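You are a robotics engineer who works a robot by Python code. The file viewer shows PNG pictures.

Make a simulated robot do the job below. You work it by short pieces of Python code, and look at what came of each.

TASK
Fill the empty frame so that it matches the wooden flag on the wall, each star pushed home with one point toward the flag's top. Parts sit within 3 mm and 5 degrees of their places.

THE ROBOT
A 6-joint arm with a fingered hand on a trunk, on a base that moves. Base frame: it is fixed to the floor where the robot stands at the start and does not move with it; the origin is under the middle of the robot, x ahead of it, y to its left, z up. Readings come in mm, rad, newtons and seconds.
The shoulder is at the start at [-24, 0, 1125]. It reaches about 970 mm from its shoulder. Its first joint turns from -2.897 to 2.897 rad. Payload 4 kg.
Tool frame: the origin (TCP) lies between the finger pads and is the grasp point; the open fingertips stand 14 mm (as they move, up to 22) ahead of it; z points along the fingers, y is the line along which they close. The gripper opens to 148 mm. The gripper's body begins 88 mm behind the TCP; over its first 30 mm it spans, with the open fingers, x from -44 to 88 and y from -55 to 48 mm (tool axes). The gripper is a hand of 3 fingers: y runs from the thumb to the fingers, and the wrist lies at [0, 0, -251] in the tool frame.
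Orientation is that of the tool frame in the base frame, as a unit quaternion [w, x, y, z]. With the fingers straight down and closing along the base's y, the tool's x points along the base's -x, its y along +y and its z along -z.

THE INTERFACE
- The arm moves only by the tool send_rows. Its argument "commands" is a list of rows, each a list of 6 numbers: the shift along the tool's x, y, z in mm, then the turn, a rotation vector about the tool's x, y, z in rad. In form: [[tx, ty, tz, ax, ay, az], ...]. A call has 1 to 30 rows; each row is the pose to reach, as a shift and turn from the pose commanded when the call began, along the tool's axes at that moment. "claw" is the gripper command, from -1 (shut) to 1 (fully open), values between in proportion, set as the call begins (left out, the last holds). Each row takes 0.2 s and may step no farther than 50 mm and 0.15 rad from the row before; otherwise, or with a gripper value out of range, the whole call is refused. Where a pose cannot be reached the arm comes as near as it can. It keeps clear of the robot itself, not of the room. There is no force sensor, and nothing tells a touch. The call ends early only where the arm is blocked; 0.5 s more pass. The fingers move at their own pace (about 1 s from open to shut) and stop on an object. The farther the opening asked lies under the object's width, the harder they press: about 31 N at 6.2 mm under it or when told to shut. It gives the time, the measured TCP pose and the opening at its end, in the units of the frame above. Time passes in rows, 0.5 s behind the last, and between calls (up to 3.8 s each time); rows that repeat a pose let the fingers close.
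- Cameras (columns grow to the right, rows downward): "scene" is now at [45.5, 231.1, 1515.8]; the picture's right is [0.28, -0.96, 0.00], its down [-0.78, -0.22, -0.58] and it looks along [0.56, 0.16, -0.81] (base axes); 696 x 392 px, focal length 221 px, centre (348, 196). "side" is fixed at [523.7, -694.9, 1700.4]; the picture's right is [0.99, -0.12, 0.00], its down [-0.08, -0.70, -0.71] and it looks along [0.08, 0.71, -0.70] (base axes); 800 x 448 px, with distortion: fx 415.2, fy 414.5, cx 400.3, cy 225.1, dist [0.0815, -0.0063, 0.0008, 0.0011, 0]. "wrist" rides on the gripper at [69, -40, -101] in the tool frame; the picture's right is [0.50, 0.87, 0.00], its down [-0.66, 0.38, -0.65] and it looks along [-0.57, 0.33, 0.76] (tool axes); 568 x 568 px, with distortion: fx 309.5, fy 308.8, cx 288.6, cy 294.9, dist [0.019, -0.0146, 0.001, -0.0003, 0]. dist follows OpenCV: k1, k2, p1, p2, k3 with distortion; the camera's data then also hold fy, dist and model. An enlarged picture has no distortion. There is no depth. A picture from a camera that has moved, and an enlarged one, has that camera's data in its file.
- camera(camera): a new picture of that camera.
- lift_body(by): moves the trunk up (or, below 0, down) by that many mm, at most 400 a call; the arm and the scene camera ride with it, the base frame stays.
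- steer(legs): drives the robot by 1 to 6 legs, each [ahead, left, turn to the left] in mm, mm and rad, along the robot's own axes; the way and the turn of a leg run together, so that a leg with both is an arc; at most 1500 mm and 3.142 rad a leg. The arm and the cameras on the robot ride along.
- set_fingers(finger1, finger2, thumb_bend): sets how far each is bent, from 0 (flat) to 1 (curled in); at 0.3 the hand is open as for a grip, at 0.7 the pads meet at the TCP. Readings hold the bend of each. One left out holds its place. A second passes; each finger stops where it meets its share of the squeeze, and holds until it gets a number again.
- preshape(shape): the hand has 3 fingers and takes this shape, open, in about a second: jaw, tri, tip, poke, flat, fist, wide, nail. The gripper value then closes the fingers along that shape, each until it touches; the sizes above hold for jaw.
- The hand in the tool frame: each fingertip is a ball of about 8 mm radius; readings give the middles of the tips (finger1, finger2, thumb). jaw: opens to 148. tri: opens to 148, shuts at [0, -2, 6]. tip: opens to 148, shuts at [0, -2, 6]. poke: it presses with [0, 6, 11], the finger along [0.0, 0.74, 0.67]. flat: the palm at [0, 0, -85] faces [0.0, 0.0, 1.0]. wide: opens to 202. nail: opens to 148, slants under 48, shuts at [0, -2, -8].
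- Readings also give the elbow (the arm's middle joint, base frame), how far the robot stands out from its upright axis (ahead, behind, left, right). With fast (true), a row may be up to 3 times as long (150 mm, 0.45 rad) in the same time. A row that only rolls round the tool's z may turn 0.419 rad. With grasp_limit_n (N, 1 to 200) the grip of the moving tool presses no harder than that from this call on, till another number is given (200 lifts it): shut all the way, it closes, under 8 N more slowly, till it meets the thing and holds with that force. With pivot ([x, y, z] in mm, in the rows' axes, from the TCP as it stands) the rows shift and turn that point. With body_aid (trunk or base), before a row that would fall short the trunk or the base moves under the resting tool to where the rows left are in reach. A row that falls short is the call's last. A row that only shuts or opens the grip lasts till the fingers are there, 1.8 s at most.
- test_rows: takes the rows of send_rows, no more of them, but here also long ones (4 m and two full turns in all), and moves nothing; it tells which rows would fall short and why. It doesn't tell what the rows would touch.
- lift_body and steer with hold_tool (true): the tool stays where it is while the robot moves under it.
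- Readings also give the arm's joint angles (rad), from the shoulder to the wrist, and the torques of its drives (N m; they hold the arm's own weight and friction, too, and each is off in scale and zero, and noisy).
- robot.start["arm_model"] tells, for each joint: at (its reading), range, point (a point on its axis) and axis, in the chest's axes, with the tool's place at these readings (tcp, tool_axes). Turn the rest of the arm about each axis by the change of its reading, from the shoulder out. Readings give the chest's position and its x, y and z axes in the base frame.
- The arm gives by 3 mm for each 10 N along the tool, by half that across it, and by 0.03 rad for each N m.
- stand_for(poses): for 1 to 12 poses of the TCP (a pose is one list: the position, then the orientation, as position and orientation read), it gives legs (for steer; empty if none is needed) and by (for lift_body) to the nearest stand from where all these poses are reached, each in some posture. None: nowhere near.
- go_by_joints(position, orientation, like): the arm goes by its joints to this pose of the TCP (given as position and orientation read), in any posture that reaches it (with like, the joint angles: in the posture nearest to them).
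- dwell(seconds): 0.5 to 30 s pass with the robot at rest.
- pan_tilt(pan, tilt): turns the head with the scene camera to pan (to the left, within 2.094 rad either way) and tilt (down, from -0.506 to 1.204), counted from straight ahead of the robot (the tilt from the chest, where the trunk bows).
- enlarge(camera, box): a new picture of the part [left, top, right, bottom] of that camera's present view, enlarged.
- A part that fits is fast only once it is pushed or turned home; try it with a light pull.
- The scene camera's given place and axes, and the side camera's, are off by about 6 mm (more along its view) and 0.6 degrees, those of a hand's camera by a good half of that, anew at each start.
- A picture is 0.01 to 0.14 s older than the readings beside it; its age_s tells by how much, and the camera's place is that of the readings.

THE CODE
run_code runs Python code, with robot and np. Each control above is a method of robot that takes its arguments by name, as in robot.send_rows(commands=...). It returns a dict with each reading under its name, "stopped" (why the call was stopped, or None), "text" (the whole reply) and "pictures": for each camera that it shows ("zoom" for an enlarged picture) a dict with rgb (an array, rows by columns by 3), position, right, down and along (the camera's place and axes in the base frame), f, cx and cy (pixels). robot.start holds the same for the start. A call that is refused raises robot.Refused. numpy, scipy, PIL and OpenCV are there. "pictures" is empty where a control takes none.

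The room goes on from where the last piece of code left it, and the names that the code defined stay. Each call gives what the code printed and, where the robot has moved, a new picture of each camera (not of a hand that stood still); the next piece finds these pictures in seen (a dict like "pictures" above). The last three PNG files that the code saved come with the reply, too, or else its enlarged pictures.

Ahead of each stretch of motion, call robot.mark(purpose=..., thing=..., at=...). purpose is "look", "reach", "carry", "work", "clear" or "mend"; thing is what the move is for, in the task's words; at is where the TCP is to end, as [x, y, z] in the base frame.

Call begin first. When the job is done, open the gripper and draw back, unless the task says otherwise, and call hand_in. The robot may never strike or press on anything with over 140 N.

Request:
begin()

```text
The code runs in /workdir/runs/start0.
time: 0.0
position: [305.9, -158.9, 1108.5]
orientation: [0.0, 0.0, 1.0, 0.0]
gripper_width: 147.8
shape: jaw
bend: [0.3, 0.3, 0.3]
fingertips: [[71.3, 41.7, 6.0], [-71.0, 40.5, 6.3], [0.3, -81.8, 5.4]]
joint angles: [0.492, -0.091, 0.0, 2.063, 0.072, 1.054, -2.094]
joint torques: [-0.22, -6.62, -0.05, -6.29, -0.11, 0.04, 0.05]
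elbow: [28.5, -3.3, 1495.5]
trunk travel left (down, up): [-275.0, 42.0]
robot x, y, heading: [-3.7, 1.5, -0.0]
stands out: [389.0, 278.0, 353.0, 260.0]
chest position: [-53.6, 0.2, 1128.9]
chest axes: [[0.9912, 0.0, -0.1322], [0.0, 1.0, 0.0], [0.1322, 0.0, 0.9912]]
head pan, tilt: [0.281, 0.948]
at 0 s; pictures: scene, wrist, side
```

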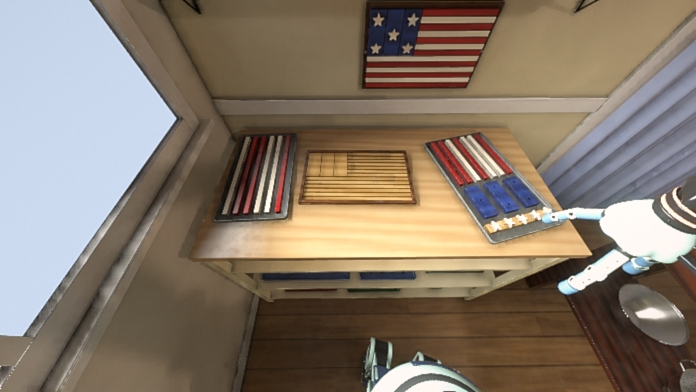

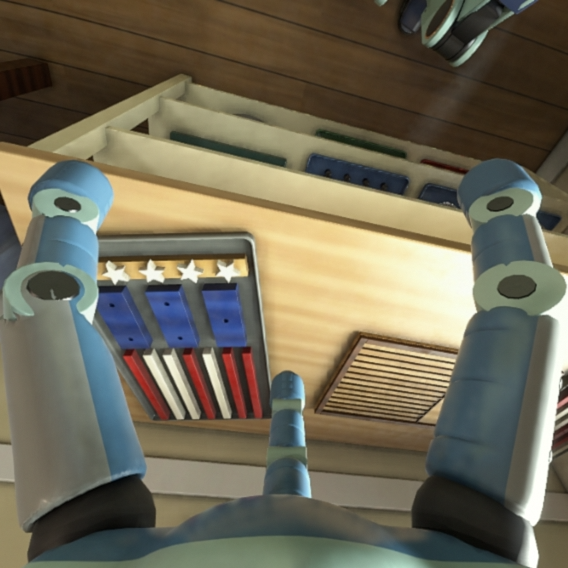

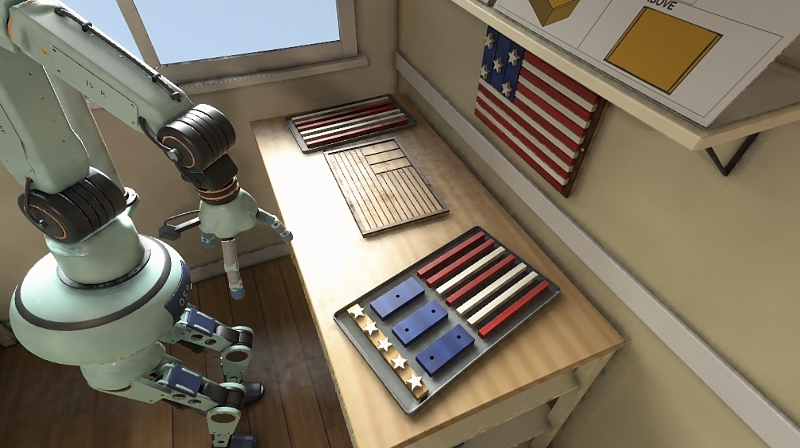

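```python
import json
from PIL import Image
print({k:(v if k!='pictures' else None) for k,v in robot.start.items() if k not in('text',)})
for c,p in robot.start['pictures'].items():
    print(c,{k:v for k,v in p.items() if k!='rgb'})
def sv(p,name):
    Image.fromarray(p['rgb']).save(name)
def zoom(cam,box,name=None):
    r=robot.enlarge(camera=cam,box=box); p=r['pictures']['zoom']
    if name: sv(p,name)
    return p
z1=zoom('scene',[350,0,510,100],'a.png')
z2=zoom('scene',[290,135,430,215],'b.png')
z3=zoom('scene',[415,120,575,250],'c.png')
print(z1['rgb'].shape,{k:v for k,v in z1.items() if k!='rgb'})
```

```text
{'stopped': None, 'time': 0.0, 'position': [305.9, -158.9, 1108.5], 'orientation': [0.0, 0.0, 1.0, 0.0], 'gripper_width': 147.8, 'shape': 'jaw', 'bend': [0.3, 0.3, 0.3], 'fingertips': [[71.3, 41.7, 6.0], [-71.0, 40.5, 6.3], [0.3, -81.8, 5.4]], 'joint angles': [0.492, -0.091, 0.0, 2.063, 0.072, 1.054, -2.094], 'joint torques': [-0.22, -6.62, -0.05, -6.29, -0.11, 0.04, 0.05], 'elbow': [28.5, -3.3, 1495.5], 'trunk travel left (down, up)': [-275.0, 42.0], 'robot x, y, heading': [-3.7, 1.5, -0.0], 'stands out': [389.0, 278.0, 353.0, 260.0], 'chest position': [-53.6, 0.2, 1128.9], 'chest axes': [[0.9912, 0.0, -0.1322], [0.0, 1.0, 0.0], [0.1322, 0.0, 0.9912]], 'head pan, tilt': [0.281, 0.948], 'pictures': None, 'arm_model': {'at': [0.49148, -0.09058, 0.0, 2.06246, 0.07173, 1.05383, -2.09387], 'range': [[-2.86234, 2.86234], [-1.46608, 2.05949], [0.0, 0.0], [0.03491, 2.56563], [-2.86234, 2.86234], [-2.00713, 2.00713], [-3.00197, 3.00197]], 'point': [[30.0, 0.0, -167.5], [30.0, 0.0, 0.0], [21.0, 4.8, 111.9], [33.5, -1.9, 376.3], [136.4, -56.9, 368.1], [327.1, -159.0, 276.4], [336.4, -159.0, 207.0]], 'axis': [[0.0, 0.0, -1.0], [0.4719, 0.8817, 0.0], [0.0, 0.0, 0.0], [0.4719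, 0.8817, 0.0], [0.8117, -0.4344, -0.3903], [0.4953, 0.8662, 0.0659], [0.1322, -0.0002, -0.9912]], 'slides': [False, False, False, False, False, False, False], 'tcp': [360.3, -159.1, 27.9], 'tool_axes': [[-0.9912, 0.0001, -0.1322], [0.0001, 1.0, -0.0001], [0.1322, -0.0002, -0.9912]]}}
scene {'position': array([  45.5,  231.1, 1515.8]), 'right': array([ 0.2766, -0.961 ,  0.    ]), 'down': array([-0.7804, -0.2246, -0.5836]), 'along': array([ 0.5608,  0.1614, -0.8121]), 'f': 220.6, 'cx': 348.0, 'cy': 196.0, 'age_s': 0.044}
wrist {'position': array([ 238.6, -198. , 1210.9]), 'right': array([-0.5005,  0.8658,  0.0011]), 'down': array([0.6558, 0.3784, 0.6532]), 'along': array([ 0.5651,  0.3276, -0.7572]), 'f': 309.5, 'cx': 288.6, 'cy': 294.9, 'fy': 308.8, 'dist': array([ 0.019 , -0.0146,  0.001 , -0.0003,  0.    ]), 'model': 'radial', 'age_s': 0.056}
side {'position': array([ 523.7, -694.9, 1700.4]), 'right': array([ 0.993 , -0.1178,  0.    ]), 'down': array([-0.0825, -0.6959, -0.7134]), 'along': array([ 0.084 ,  0.7085, -0.7007]), 'f': 415.2, 'cx': 400.3, 'cy': 225.1, 'fy': 414.5, 'dist': array([ 0.0815, -0.0063,  0.0008,  0.0011,  0.    ]), 'model': 'radial', 'age_s': 0.058}
(392, 696, 3) {'position': array([  45.5,  231.1, 1515.8]), 'right': array([ 0.2766, -0.961 ,  0.    ]), 'down': array([-0.7804, -0.2246, -0.5836]), 'along': array([ 0.5608,  0.1614, -0.8121]), 'f': 864.9, 'cx': 26.6, 'cy': 768.3, 'age_s': 0.044}
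at 0 s; pictures: a.png, b.png, c.png
```

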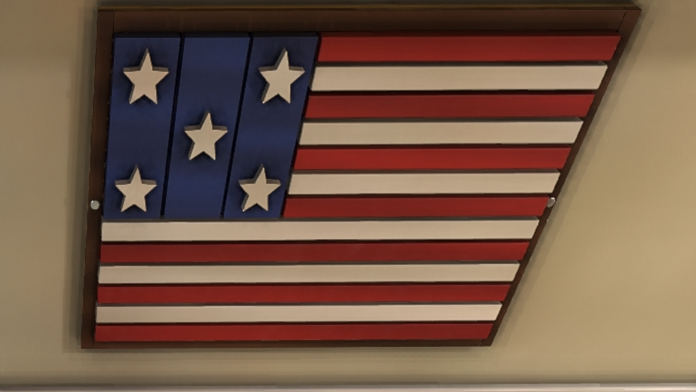

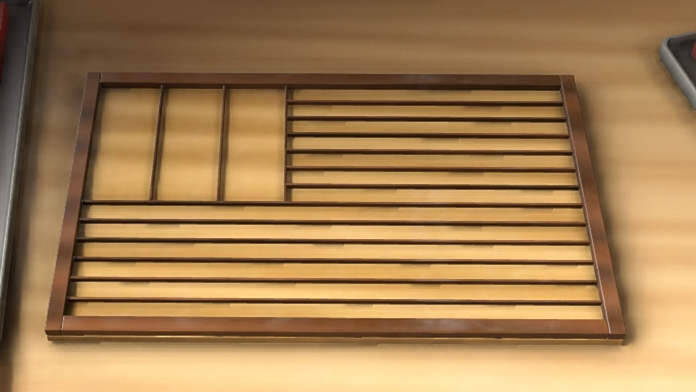

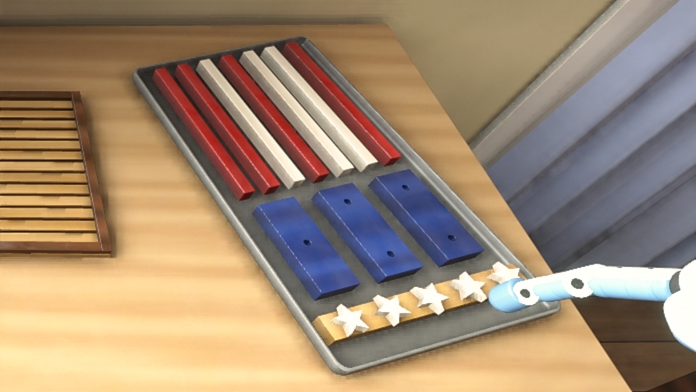

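```python
z4=zoom('scene',[200,120,320,230],'a.png')
z5=zoom('side',[320,210,580,430],'b.png')
z6=zoom('side',[480,0,800,150],'c.png')
print(z5['rgb'].shape)
```

```text
(448, 800, 3)
at 0 s; pictures: a.png, b.png, c.png
```

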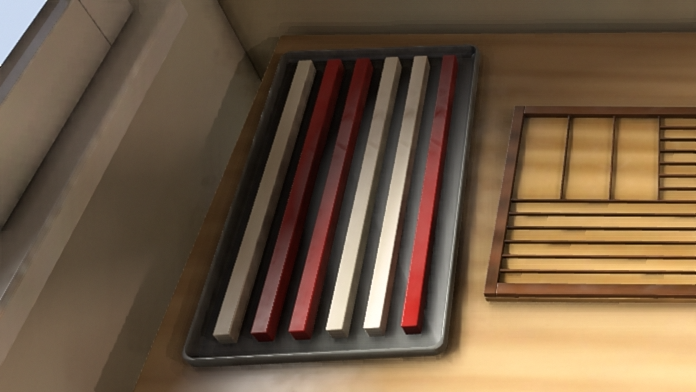

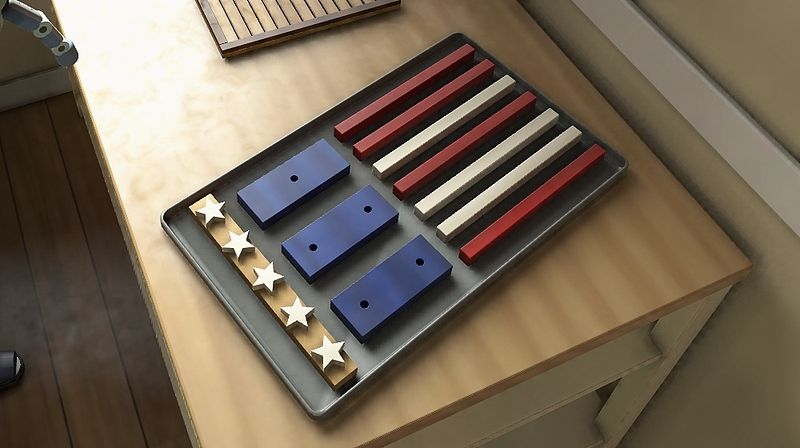

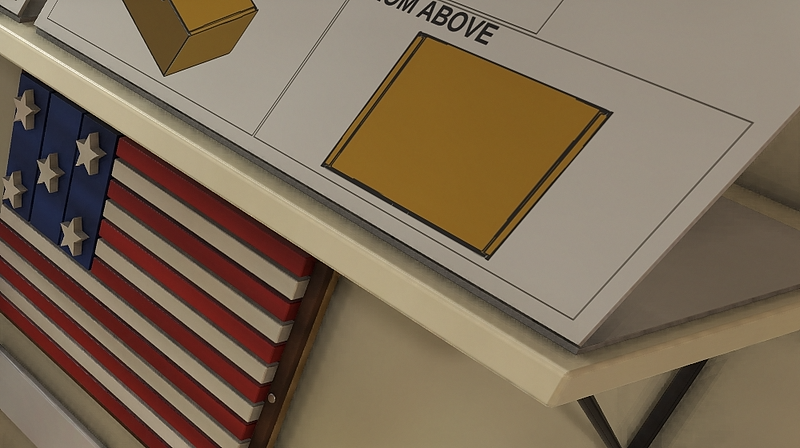

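```python
z7=zoom('side',[270,80,470,250],'a.png')
z8=zoom('side',[330,280,470,420],'b.png')
z9=zoom('wrist',[85,220,285,420],'c.png')
```

```text
at 0 s; pictures: a.png, b.png, c.png
```

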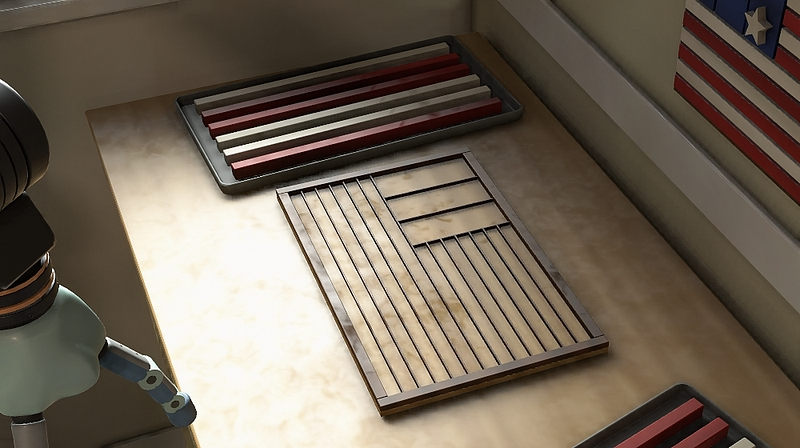

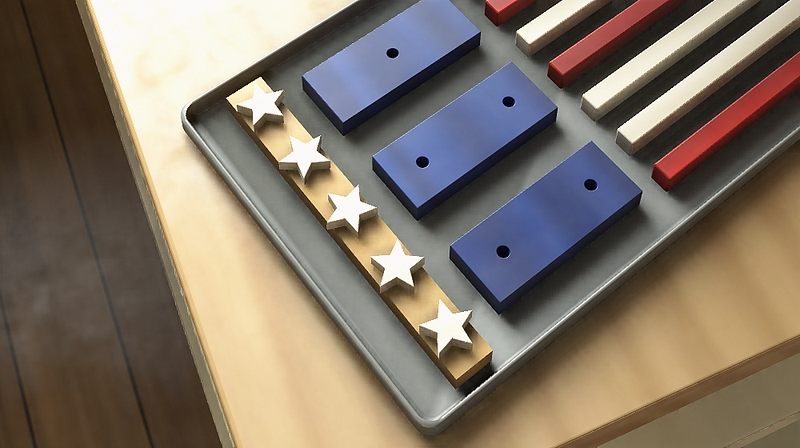

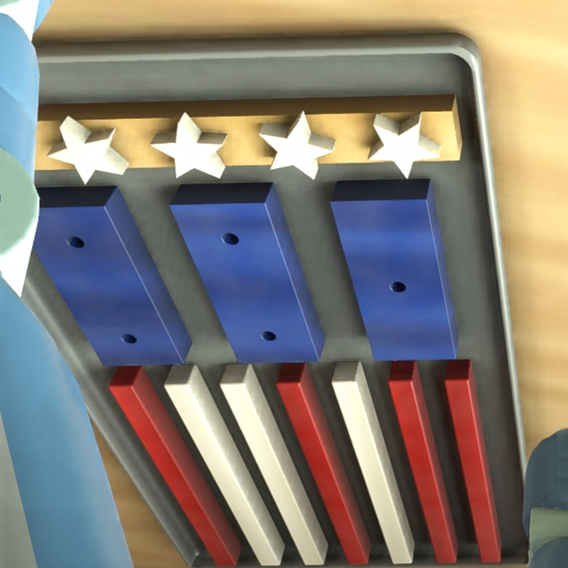

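```python
import cv2, pickle
from scipy.spatial.transform import Rotation as Rot
from scipy.optimize import least_squares
def camR(p):
    R=np.array([p['right'],p['down'],p['along']],float)
    u,s,vt=np.linalg.svd(R); return u@vt
def proj(p,X):
    X=np.asarray(X,float); c=(X-np.array(p['position']))@camR(p).T
    x=c[...,0]/c[...,2]; y=c[...,1]/c[...,2]
    if p.get('dist') is not None:
        k1,k2,p1,p2,k3=p['dist']; r2=x*x+y*y; g=1+k1*r2+k2*r2**2+k3*r2**3
        x,y=x*g+2*p1*x*y+p2*(r2+2*x*x), y*g+p1*(r2+2*y*y)+2*p2*x*y
    return np.stack([p['f']*x+p['cx'],p.get('fy',p['f'])*y+p['cy']],-1)
def ray(p,uv):
    uv=np.asarray(uv,float); x=(uv[...,0]-p['cx'])/p['f']; y=(uv[...,1]-p['cy'])/p.get('fy',p['f'])
    if p.get('dist') is not None:
        k1,k2,p1,p2,k3=p['dist']; x0,y0=x.copy(),y.copy()
        for _ in range(20):
            r2=x*x+y*y; g=1+k1*r2+k2*r2**2+k3*r2**3
            x,y=(x0-2*p1*x*y-p2*(r2+2*x*x))/g,(y0-p1*(r2+2*y*y)-2*p2*x*y)/g
    d=np.stack([x,y,np.ones_like(x)],-1)@camR(p); return d/np.linalg.norm(d,axis=-1,keepdims=True)
def onz(p,uv,z):
    d=ray(p,uv); o=np.array(p['position']); return o+d*((z-o[2])/d[...,2])[...,None]
def tri(obs):
    A=np.zeros((3,3)); b=np.zeros(3)
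    for p,uv in obs:
        d=ray(p,uv); M=np.eye(3)-np.outer(d,d); A+=M; b+=M@np.array(p['position'])
    X=np.linalg.solve(A,b)
    return X,[np.linalg.norm(np.cross(ray(p,uv),X-p['position'])) for p,uv in obs]
np.set_printoptions(precision=2,suppress=True,linewidth=150)
# frame outer top corners
for a,b in [((88,72),(277,188)),((573,75),(470,151)),((624,335),(608,340)),((45,331),(380,407))]:
    pass
cor={'TL':((88,72),(470,151)),'TR':((573,75),(608,340)),'BR':((624,335),(380,407)),'BL':((45,331),(277,188))}
for k,(a,b) in cor.items(): print(k,tri([(z2,a),(z7,b)]))
for a,b,c in [((306,242),(392,53),(398,287)),((347,201),(509,101),(268,336)),((388,252),(422,162),(230,239)),((404,187),(591,184),(129,339)),((450,237),(503,251),(75,242))]:
    print(tri([(z3,a),(z8,b),(z9,c)]))
```

```text
TL (array([664.46, 586.92, 877.66]), [np.float64(3.152150547580438), np.float64(3.1521505475804266)])
TR (array([774.34, 188.9 , 878.28]), [np.float64(3.2335012935232483), np.float64(3.233501293523184)])
BR (array([518.47, 118.58, 875.2 ]), [np.float64(4.552904404780886), np.float64(4.552904404780806)])
BL (array([405.32, 512.68, 886.48]), [np.float64(0.7241838071762878), np.float64(0.7241838071763698)])
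(array([ 592.27, -102.34,  872.61]), [np.float64(9.2864323693845), np.float64(4.944042670942447), np.float64(7.571503099987183)])
(array([ 670.32, -153.17,  871.99]), [np.float64(9.149395528114443), np.float64(4.052689105723567), np.float64(7.3917706266016046)])
(array([ 603.23, -193.61,  871.83]), [np.float64(10.41533239721491), np.float64(5.3932848698702), np.float64(6.707321448784056)])
(array([ 714.82, -224.  ,  870.6 ]), [np.float64(9.118300615674777), np.float64(3.962382133347167), np.float64(6.484453730830811)])
(array([ 646.85, -265.35,  871.53]), [np.float64(9.502604173861934), np.float64(4.584795502245619), np.float64(5.741737294060069)])
at 0 s; pictures: none, as the robot has not moved
```

```python
SZ={'scene':(696,392),'side':(800,448),'wrist':(568,568)}
def mosaic(cam,box,k=6,ov=0.88):
    # pinhole mosaic at k-times magnification
    W,H=SZ[cam]; bw,bh=W/k,H/k
    l,t,r,b=box
    nx=max(1,int(np.ceil((r-l-bw)/(bw*ov)))+1); ny=max(1,int(np.ceil((b-t-bh)/(bh*ov)))+1)
    xs=np.linspace(l,max(l,r-bw),nx); ys=np.linspace(t,max(t,b-bh),ny)
    tiles=[]
    for y in ys:
        for x in xs:
            x=min(x,W-bw); y=min(y,H-bh)
            tiles.append(zoom(cam,[int(x),int(y),int(x)+int(bw),int(y)+int(bh)]))
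    return tiles
def sample(tiles,X):
    out=np.zeros(X.shape[:-1]+(3,),np.uint8); best=np.full(X.shape[:-1],-1e9)
    for p in tiles:
        uv=proj(p,X).astype(np.float32); h,w=p['rgb'].shape[:2]
        m=np.minimum(np.minimum(uv[...,0],w-uv[...,0]),np.minimum(uv[...,1],h-uv[...,1]))
        sel=(m>best)&(m>0)
        if sel.any():
            im=cv2.remap(p['rgb'],uv[...,0]-PO,uv[...,1]-PO,cv2.INTER_LINEAR)
            out[sel]=im[sel]; best[sel]=m[sel]
    return out
PO=0.5
T0={'scene':mosaic('scene',[185,115,600,270]),'side':mosaic('side',[245,85,630,448]),'wrist':mosaic('wrist',[85,200,480,440])}
for c in T0:
    print(c,len(T0[c])); 
    for p in T0[c][:2]: print({k:v for k,v in p.items() if k!='rgb'})
def grid(c,ang,w,h,z,res):
    # picture up = direction ang (from +x), right = ang-90deg
    up=np.array([np.cos(ang),np.sin(ang)]); rt=np.array([np.sin(ang),-np.cos(ang)])
    u=(np.arange(int(w/res))+.5)*res-w/2; v=h/2-(np.arange(int(h/res))+.5)*res
    U,V=np.meshgrid(u,v); XY=np.array(c[:2])+U[...,None]*rt+V[...,None]*up
    return np.concatenate([XY,np.full(U.shape+(1,),z)],-1)
G=grid([620,250],0.28,1400,600,875,1.0)
for c,n in zip(T0,'abc'): Image.fromarray(sample(T0[c],G)).save(n+'.png')
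```

```text
scene 12
{'position': array([  45.5,  231.1, 1515.8]), 'right': array([ 0.28, -0.96,  0.  ]), 'down': array([-0.78, -0.22, -0.58]), 'along': array([ 0.56,  0.16, -0.81]), 'f': 1323.9, 'cx': 978.0, 'cy': 487.0, 'age_s': 0.044}
{'position': array([  45.5,  231.1, 1515.8]), 'right': array([ 0.28, -0.96,  0.  ]), 'down': array([-0.78, -0.22, -0.58]), 'along': array([ 0.56,  0.16, -0.81]), 'f': 1323.9, 'cx': 384.0, 'cy': 487.0, 'age_s': 0.044}
side 24
{'position': array([ 523.7, -694.9, 1700.4]), 'right': array([ 0.99, -0.12,  0.  ]), 'down': array([-0.08, -0.7 , -0.71]), 'along': array([ 0.08,  0.71, -0.7 ]), 'f': 2523.9, 'cx': 934.0, 'cy': 845.7, 'age_s': 0.058}
{'position': array([ 523.7, -694.9, 1700.4]), 'right': array([ 0.99, -0.12,  0.  ]), 'down': array([-0.08, -0.7 , -0.71]), 'along': array([ 0.08,  0.71, -0.7 ]), 'f': 2507.2, 'cx': 434.9, 'cy': 843.6, 'age_s': 0.058}
wrist 15
{'position': array([ 238.6, -198. , 1210.9]), 'right': array([-0.5 ,  0.87,  0.  ]), 'down': array([0.66, 0.38, 0.65]), 'along': array([ 0.57,  0.33, -0.76]), 'f': 1870.8, 'cx': 1225.6, 'cy': 573.6, 'age_s': 0.056}
{'position': array([ 238.6, -198. , 1210.9]), 'right': array([-0.5 ,  0.87,  0.  ]), 'down': array([0.66, 0.38, 0.65]), 'along': array([ 0.57,  0.33, -0.76]), 'f': 1869.1, 'cx': 775.1, 'cy': 573.6, 'age_s': 0.056}
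at 0 s; pictures: a.png, b.png, c.png
```

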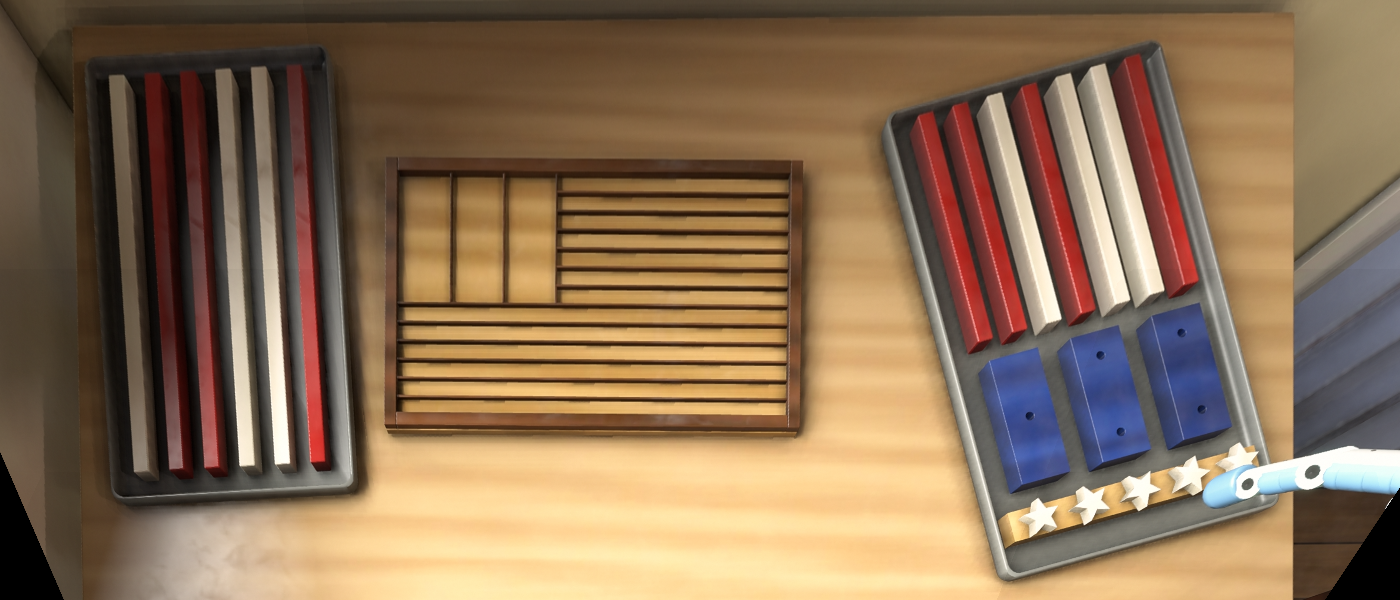

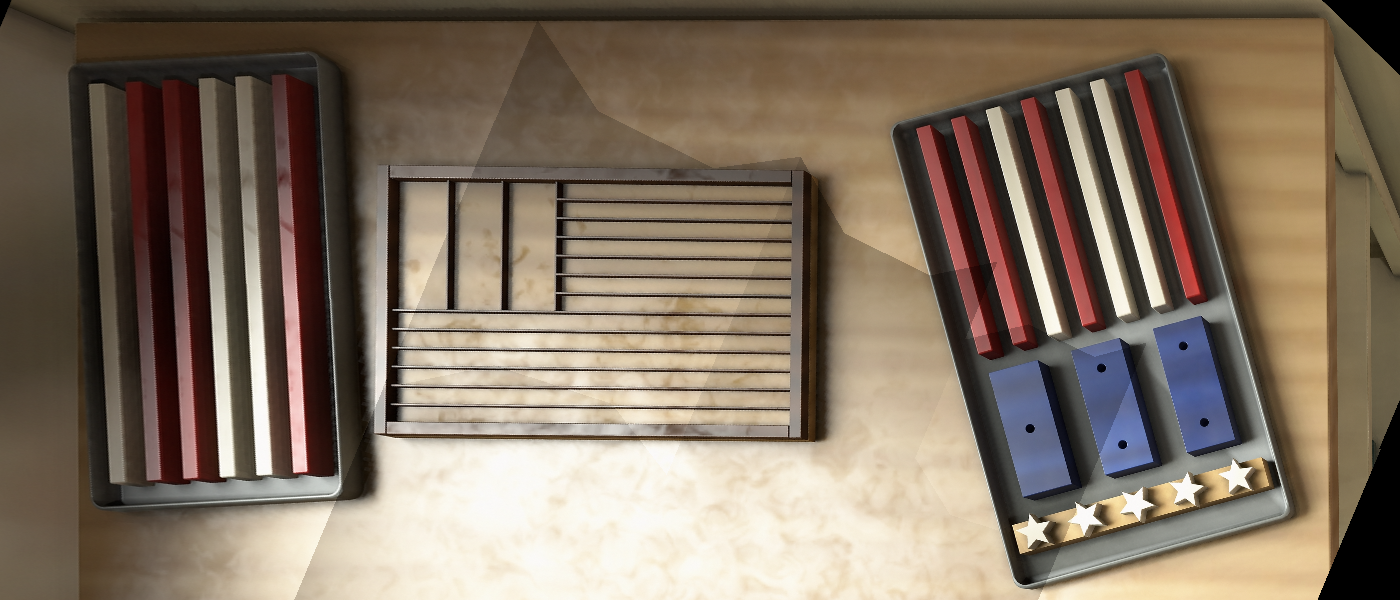

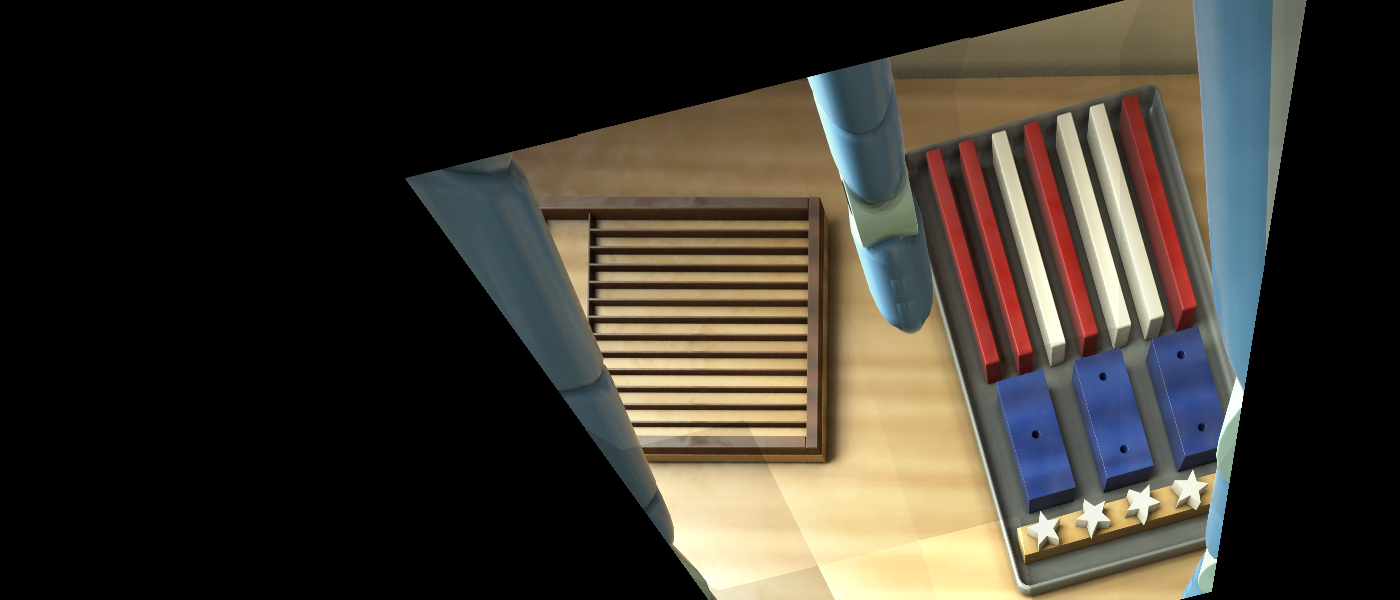

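```python
za=zoom('wrist',[305,325,400,420],'a.png')
zb=zoom('side',[340,180,473,255],'b.png')
zc=zoom('side',[300,115,433,190],'c.png')
```

```text
at 0 s; pictures: a.png, b.png, c.png
```

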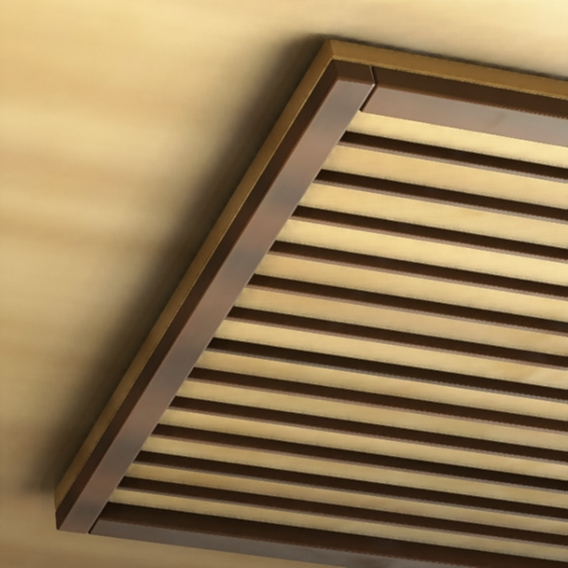

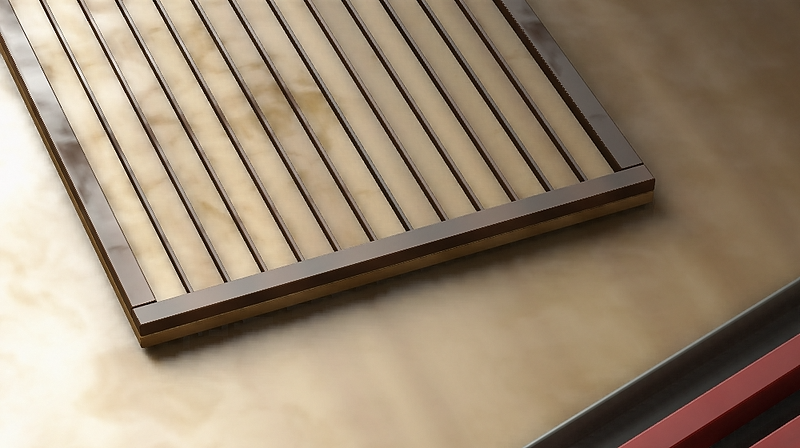

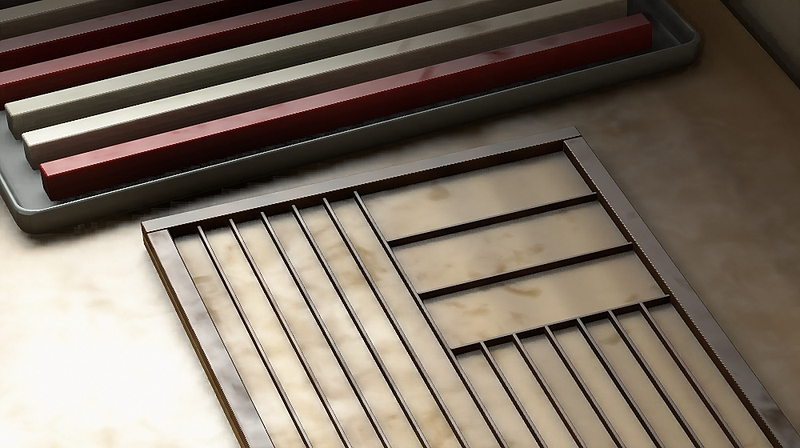

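```python
zd=zoom('wrist',[160,245,255,340],'a.png')
ze=zoom('side',[340,340,473,415],'b.png')
zf=zoom('side',[450,25,583,100],'c.png')
```

```text
at 0 s; pictures: a.png, b.png, c.png
```

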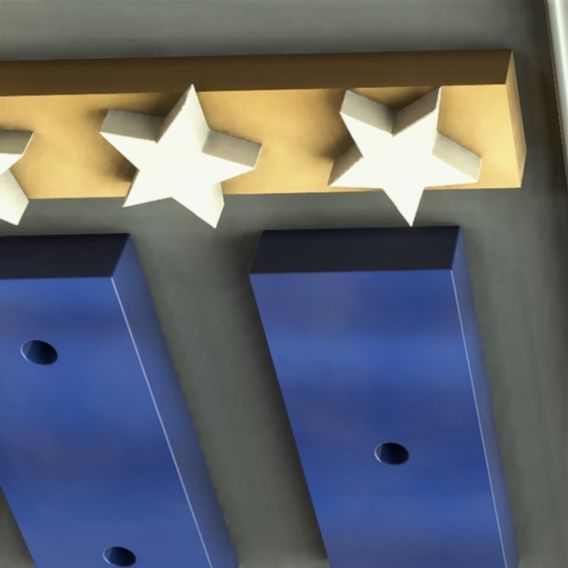

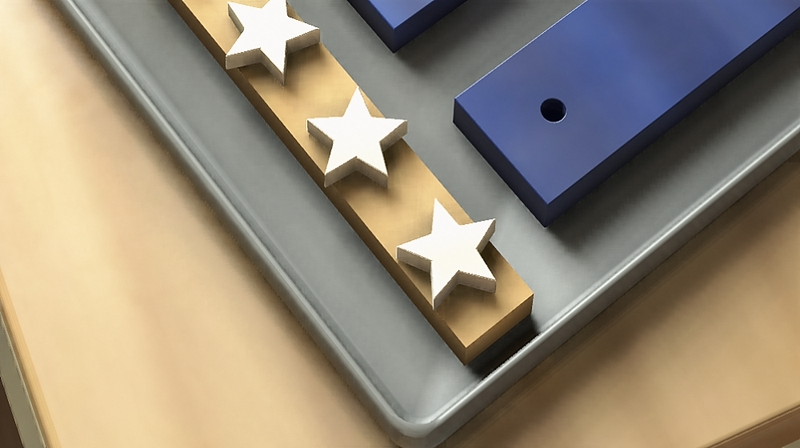

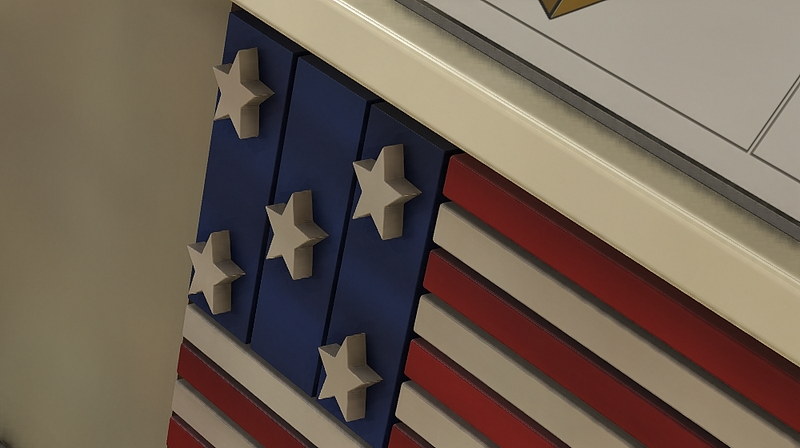

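```python
def g2w(px,py,z=875):
    ang=0.28; up=np.array([np.cos(ang),np.sin(ang)]); rt=np.array([np.sin(ang),-np.cos(ang)])
    xy=np.array([620,250])+(px-700)*rt+(300-py)*up; return np.array([xy[0],xy[1],z])
P0=robot.start['pictures']
def cdir(cam,X):
    p=P0[cam]; d=camR(p)@(X-p['position']); return d/d[2]
pts={'TL':{'scene':(387,157),'side':(378,165)},'TR':{'scene':(803,161),'side':(803,170),'wrist':(820,198)},
'BR':{'scene':(799,428),'side':(801,438),'wrist':(818,447)},'BL':{'scene':(385,424),'side':(375,434)},
'h0':{'scene':(1030,415),'side':(1030,428),'wrist':(1035,434)},'h1':{'scene':(1100,355),'side':(1101,368),'wrist':(1103,376)},
'h2':{'scene':(1121,432),'side':(1122,444),'wrist':(1123,449)},'h3':{'scene':(1182,332),'side':(1183,346),'wrist':(1181,355)},
'h4':{'scene':(1202,409),'side':(1204,422),'wrist':(1201,427)},'tL':{'scene':(73,28),'side':(77,22)},'tR':{'scene':(1294,14),'side':(1326,19)}}
names=list(pts); cams=['scene','side','wrist']
grp={n:(0 if n in('TL','TR','BR','BL') else 1 if n[0]=='h' else 2) for n in names}
sig={'scene':(4,0.006),'side':(4,0.006),'wrist':(2,0.0035)}
def res(x):
    r=[]; C={c:x[6*i:6*i+6] for i,c in enumerate(cams)}; Z=x[18:21]; XY=x[21:].reshape(-1,2)
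    for c in cams: r+=list(C[c][:3]/sig[c][0])+list(C[c][3:]/sig[c][1])
    for n,xy in zip(names,XY):
        X=np.array([*xy,Z[grp[n]]])
        for c,o in pts[n].items():
            p=P0[c]; R=camR(p); q=Rot.from_rotvec(C[c][3:]).inv().apply(R@(X-p['position'])-C[c][:3])
            r+=list((q[:2]/q[2]-cdir(c,g2w(*o))[:2])*q[2]/0.8)
    return np.array(r)
x0=np.concatenate([np.zeros(18),[875,875,860]]+[g2w(*pts[n]['scene'])[:2] for n in names])
s=least_squares(res,x0,x_scale='jac'); x=s.x
print(s.cost, x[:18].reshape(3,6)*[1,1,1,57.3,57.3,57.3], x[18:21]); 
for n,xy in zip(names,x[21:].reshape(-1,2)): print(n,xy)
xc0=x.copy()
```

```text
10.250066452254996 [[-0.31  1.3  -0.11 -0.45 -0.14  0.09]
 [ 6.45  1.79  3.54 -0.44  0.42 -0.2 ]
 [ 0.57 -0.21 -1.64 -0.26  0.02  0.18]] [855.21 859.   834.51]
TL [677.55 598.64]
TR [790.15 189.53]
BR [529.61 117.  ]
BL [416.22 526.08]
h0 [ 602.67 -103.69]
h1 [ 680.78 -155.39]
h2 [ 612.27 -197.26]
h3 [ 725.11 -228.45]
h4 [ 656.81 -269.86]
tL [737.12 965.57]
tR [1100.49 -263.8 ]
at 0 s; pictures: none, as the robot has not moved
```

```python
def corr(p,C):
    R=camR(p); q=dict(p); q['position']=np.array(p['position'])+R.T@C[:3]
    R2=Rot.from_rotvec(C[3:]).inv().as_matrix()@R; q['right'],q['down'],q['along']=R2; return q
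CC={c:xc0[6*i:6*i+6].copy() for i,c in enumerate(cams)}
def ct(c,tiles=None): return [corr(p,CC[c]) for p in (tiles or T0[c])]
XY=xc0[21:].reshape(-1,2); fc=XY[:4].mean(0); d=(XY[1]-XY[0]+XY[2]-XY[3])/2; fa=np.arctan2(d[1],d[0])+np.pi/2
print(fc,fa,np.linalg.norm(d),np.linalg.norm(XY[0]-XY[3]+XY[1]-XY[2])/2)
try:
    import matplotlib; matplotlib.use('Agg'); import matplotlib.pyplot as plt; print('mpl ok')
except Exception as e: print(e)
for c,n in zip(cams,'abc'): Image.fromarray(sample(ct(c),grid(fc,fa,460,310,855.2,1/3))).save(n+'.png')
```

```text
[603.38 357.81] 0.26949030085645687 424.41224348334833 270.83573452569055
No module named 'matplotlib'
at 0 s; pictures: a.png, b.png, c.png
```

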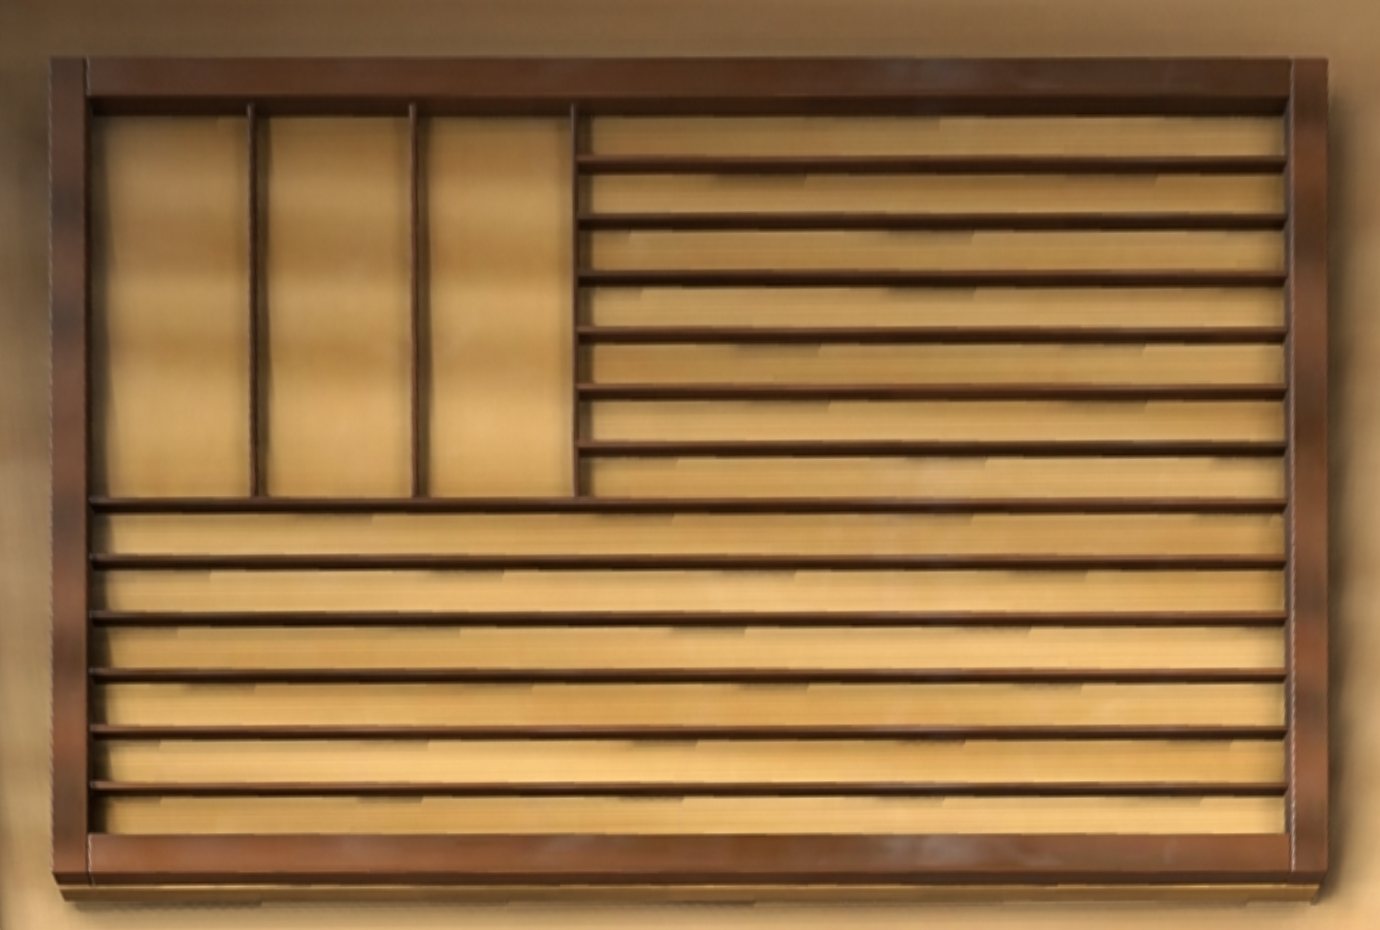

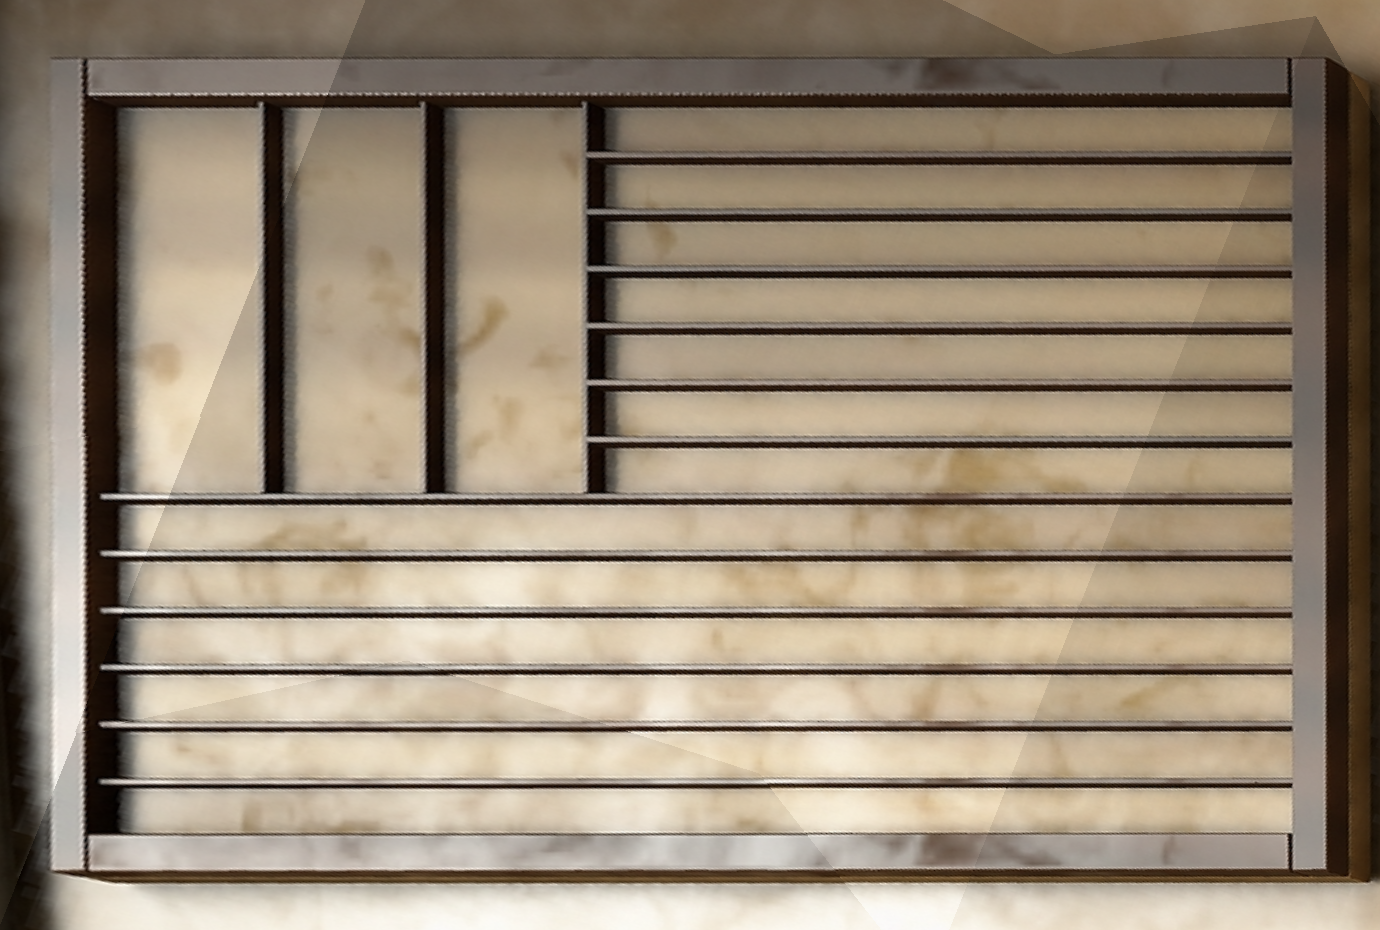

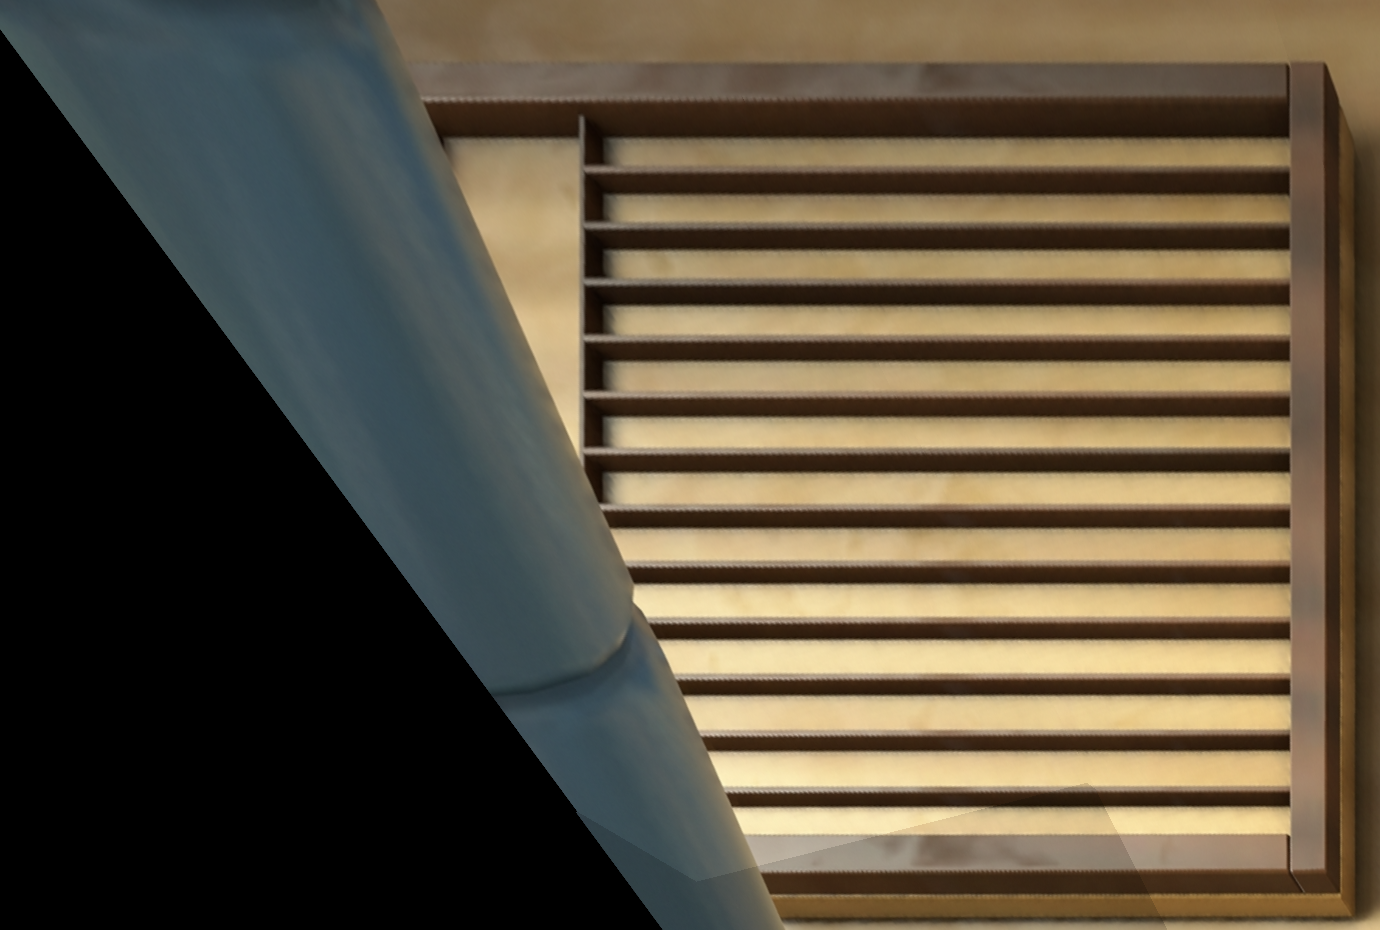

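```python
Image.fromarray(sample(ct('side'),grid([690,-150],fa+0.27,340,500,859,0.4))).save('a.png')
Image.fromarray(sample(ct('scene'),grid([690,-150],fa+0.27,340,500,859,0.4))).save('b.png')
Image.fromarray(np.hstack([sample(ct(c),grid([520,720],fa+0.05,300,480,859,0.4)) for c in ('scene','side')])).save('c.png')
```

```text
at 0 s; pictures: a.png, b.png, c.png
```

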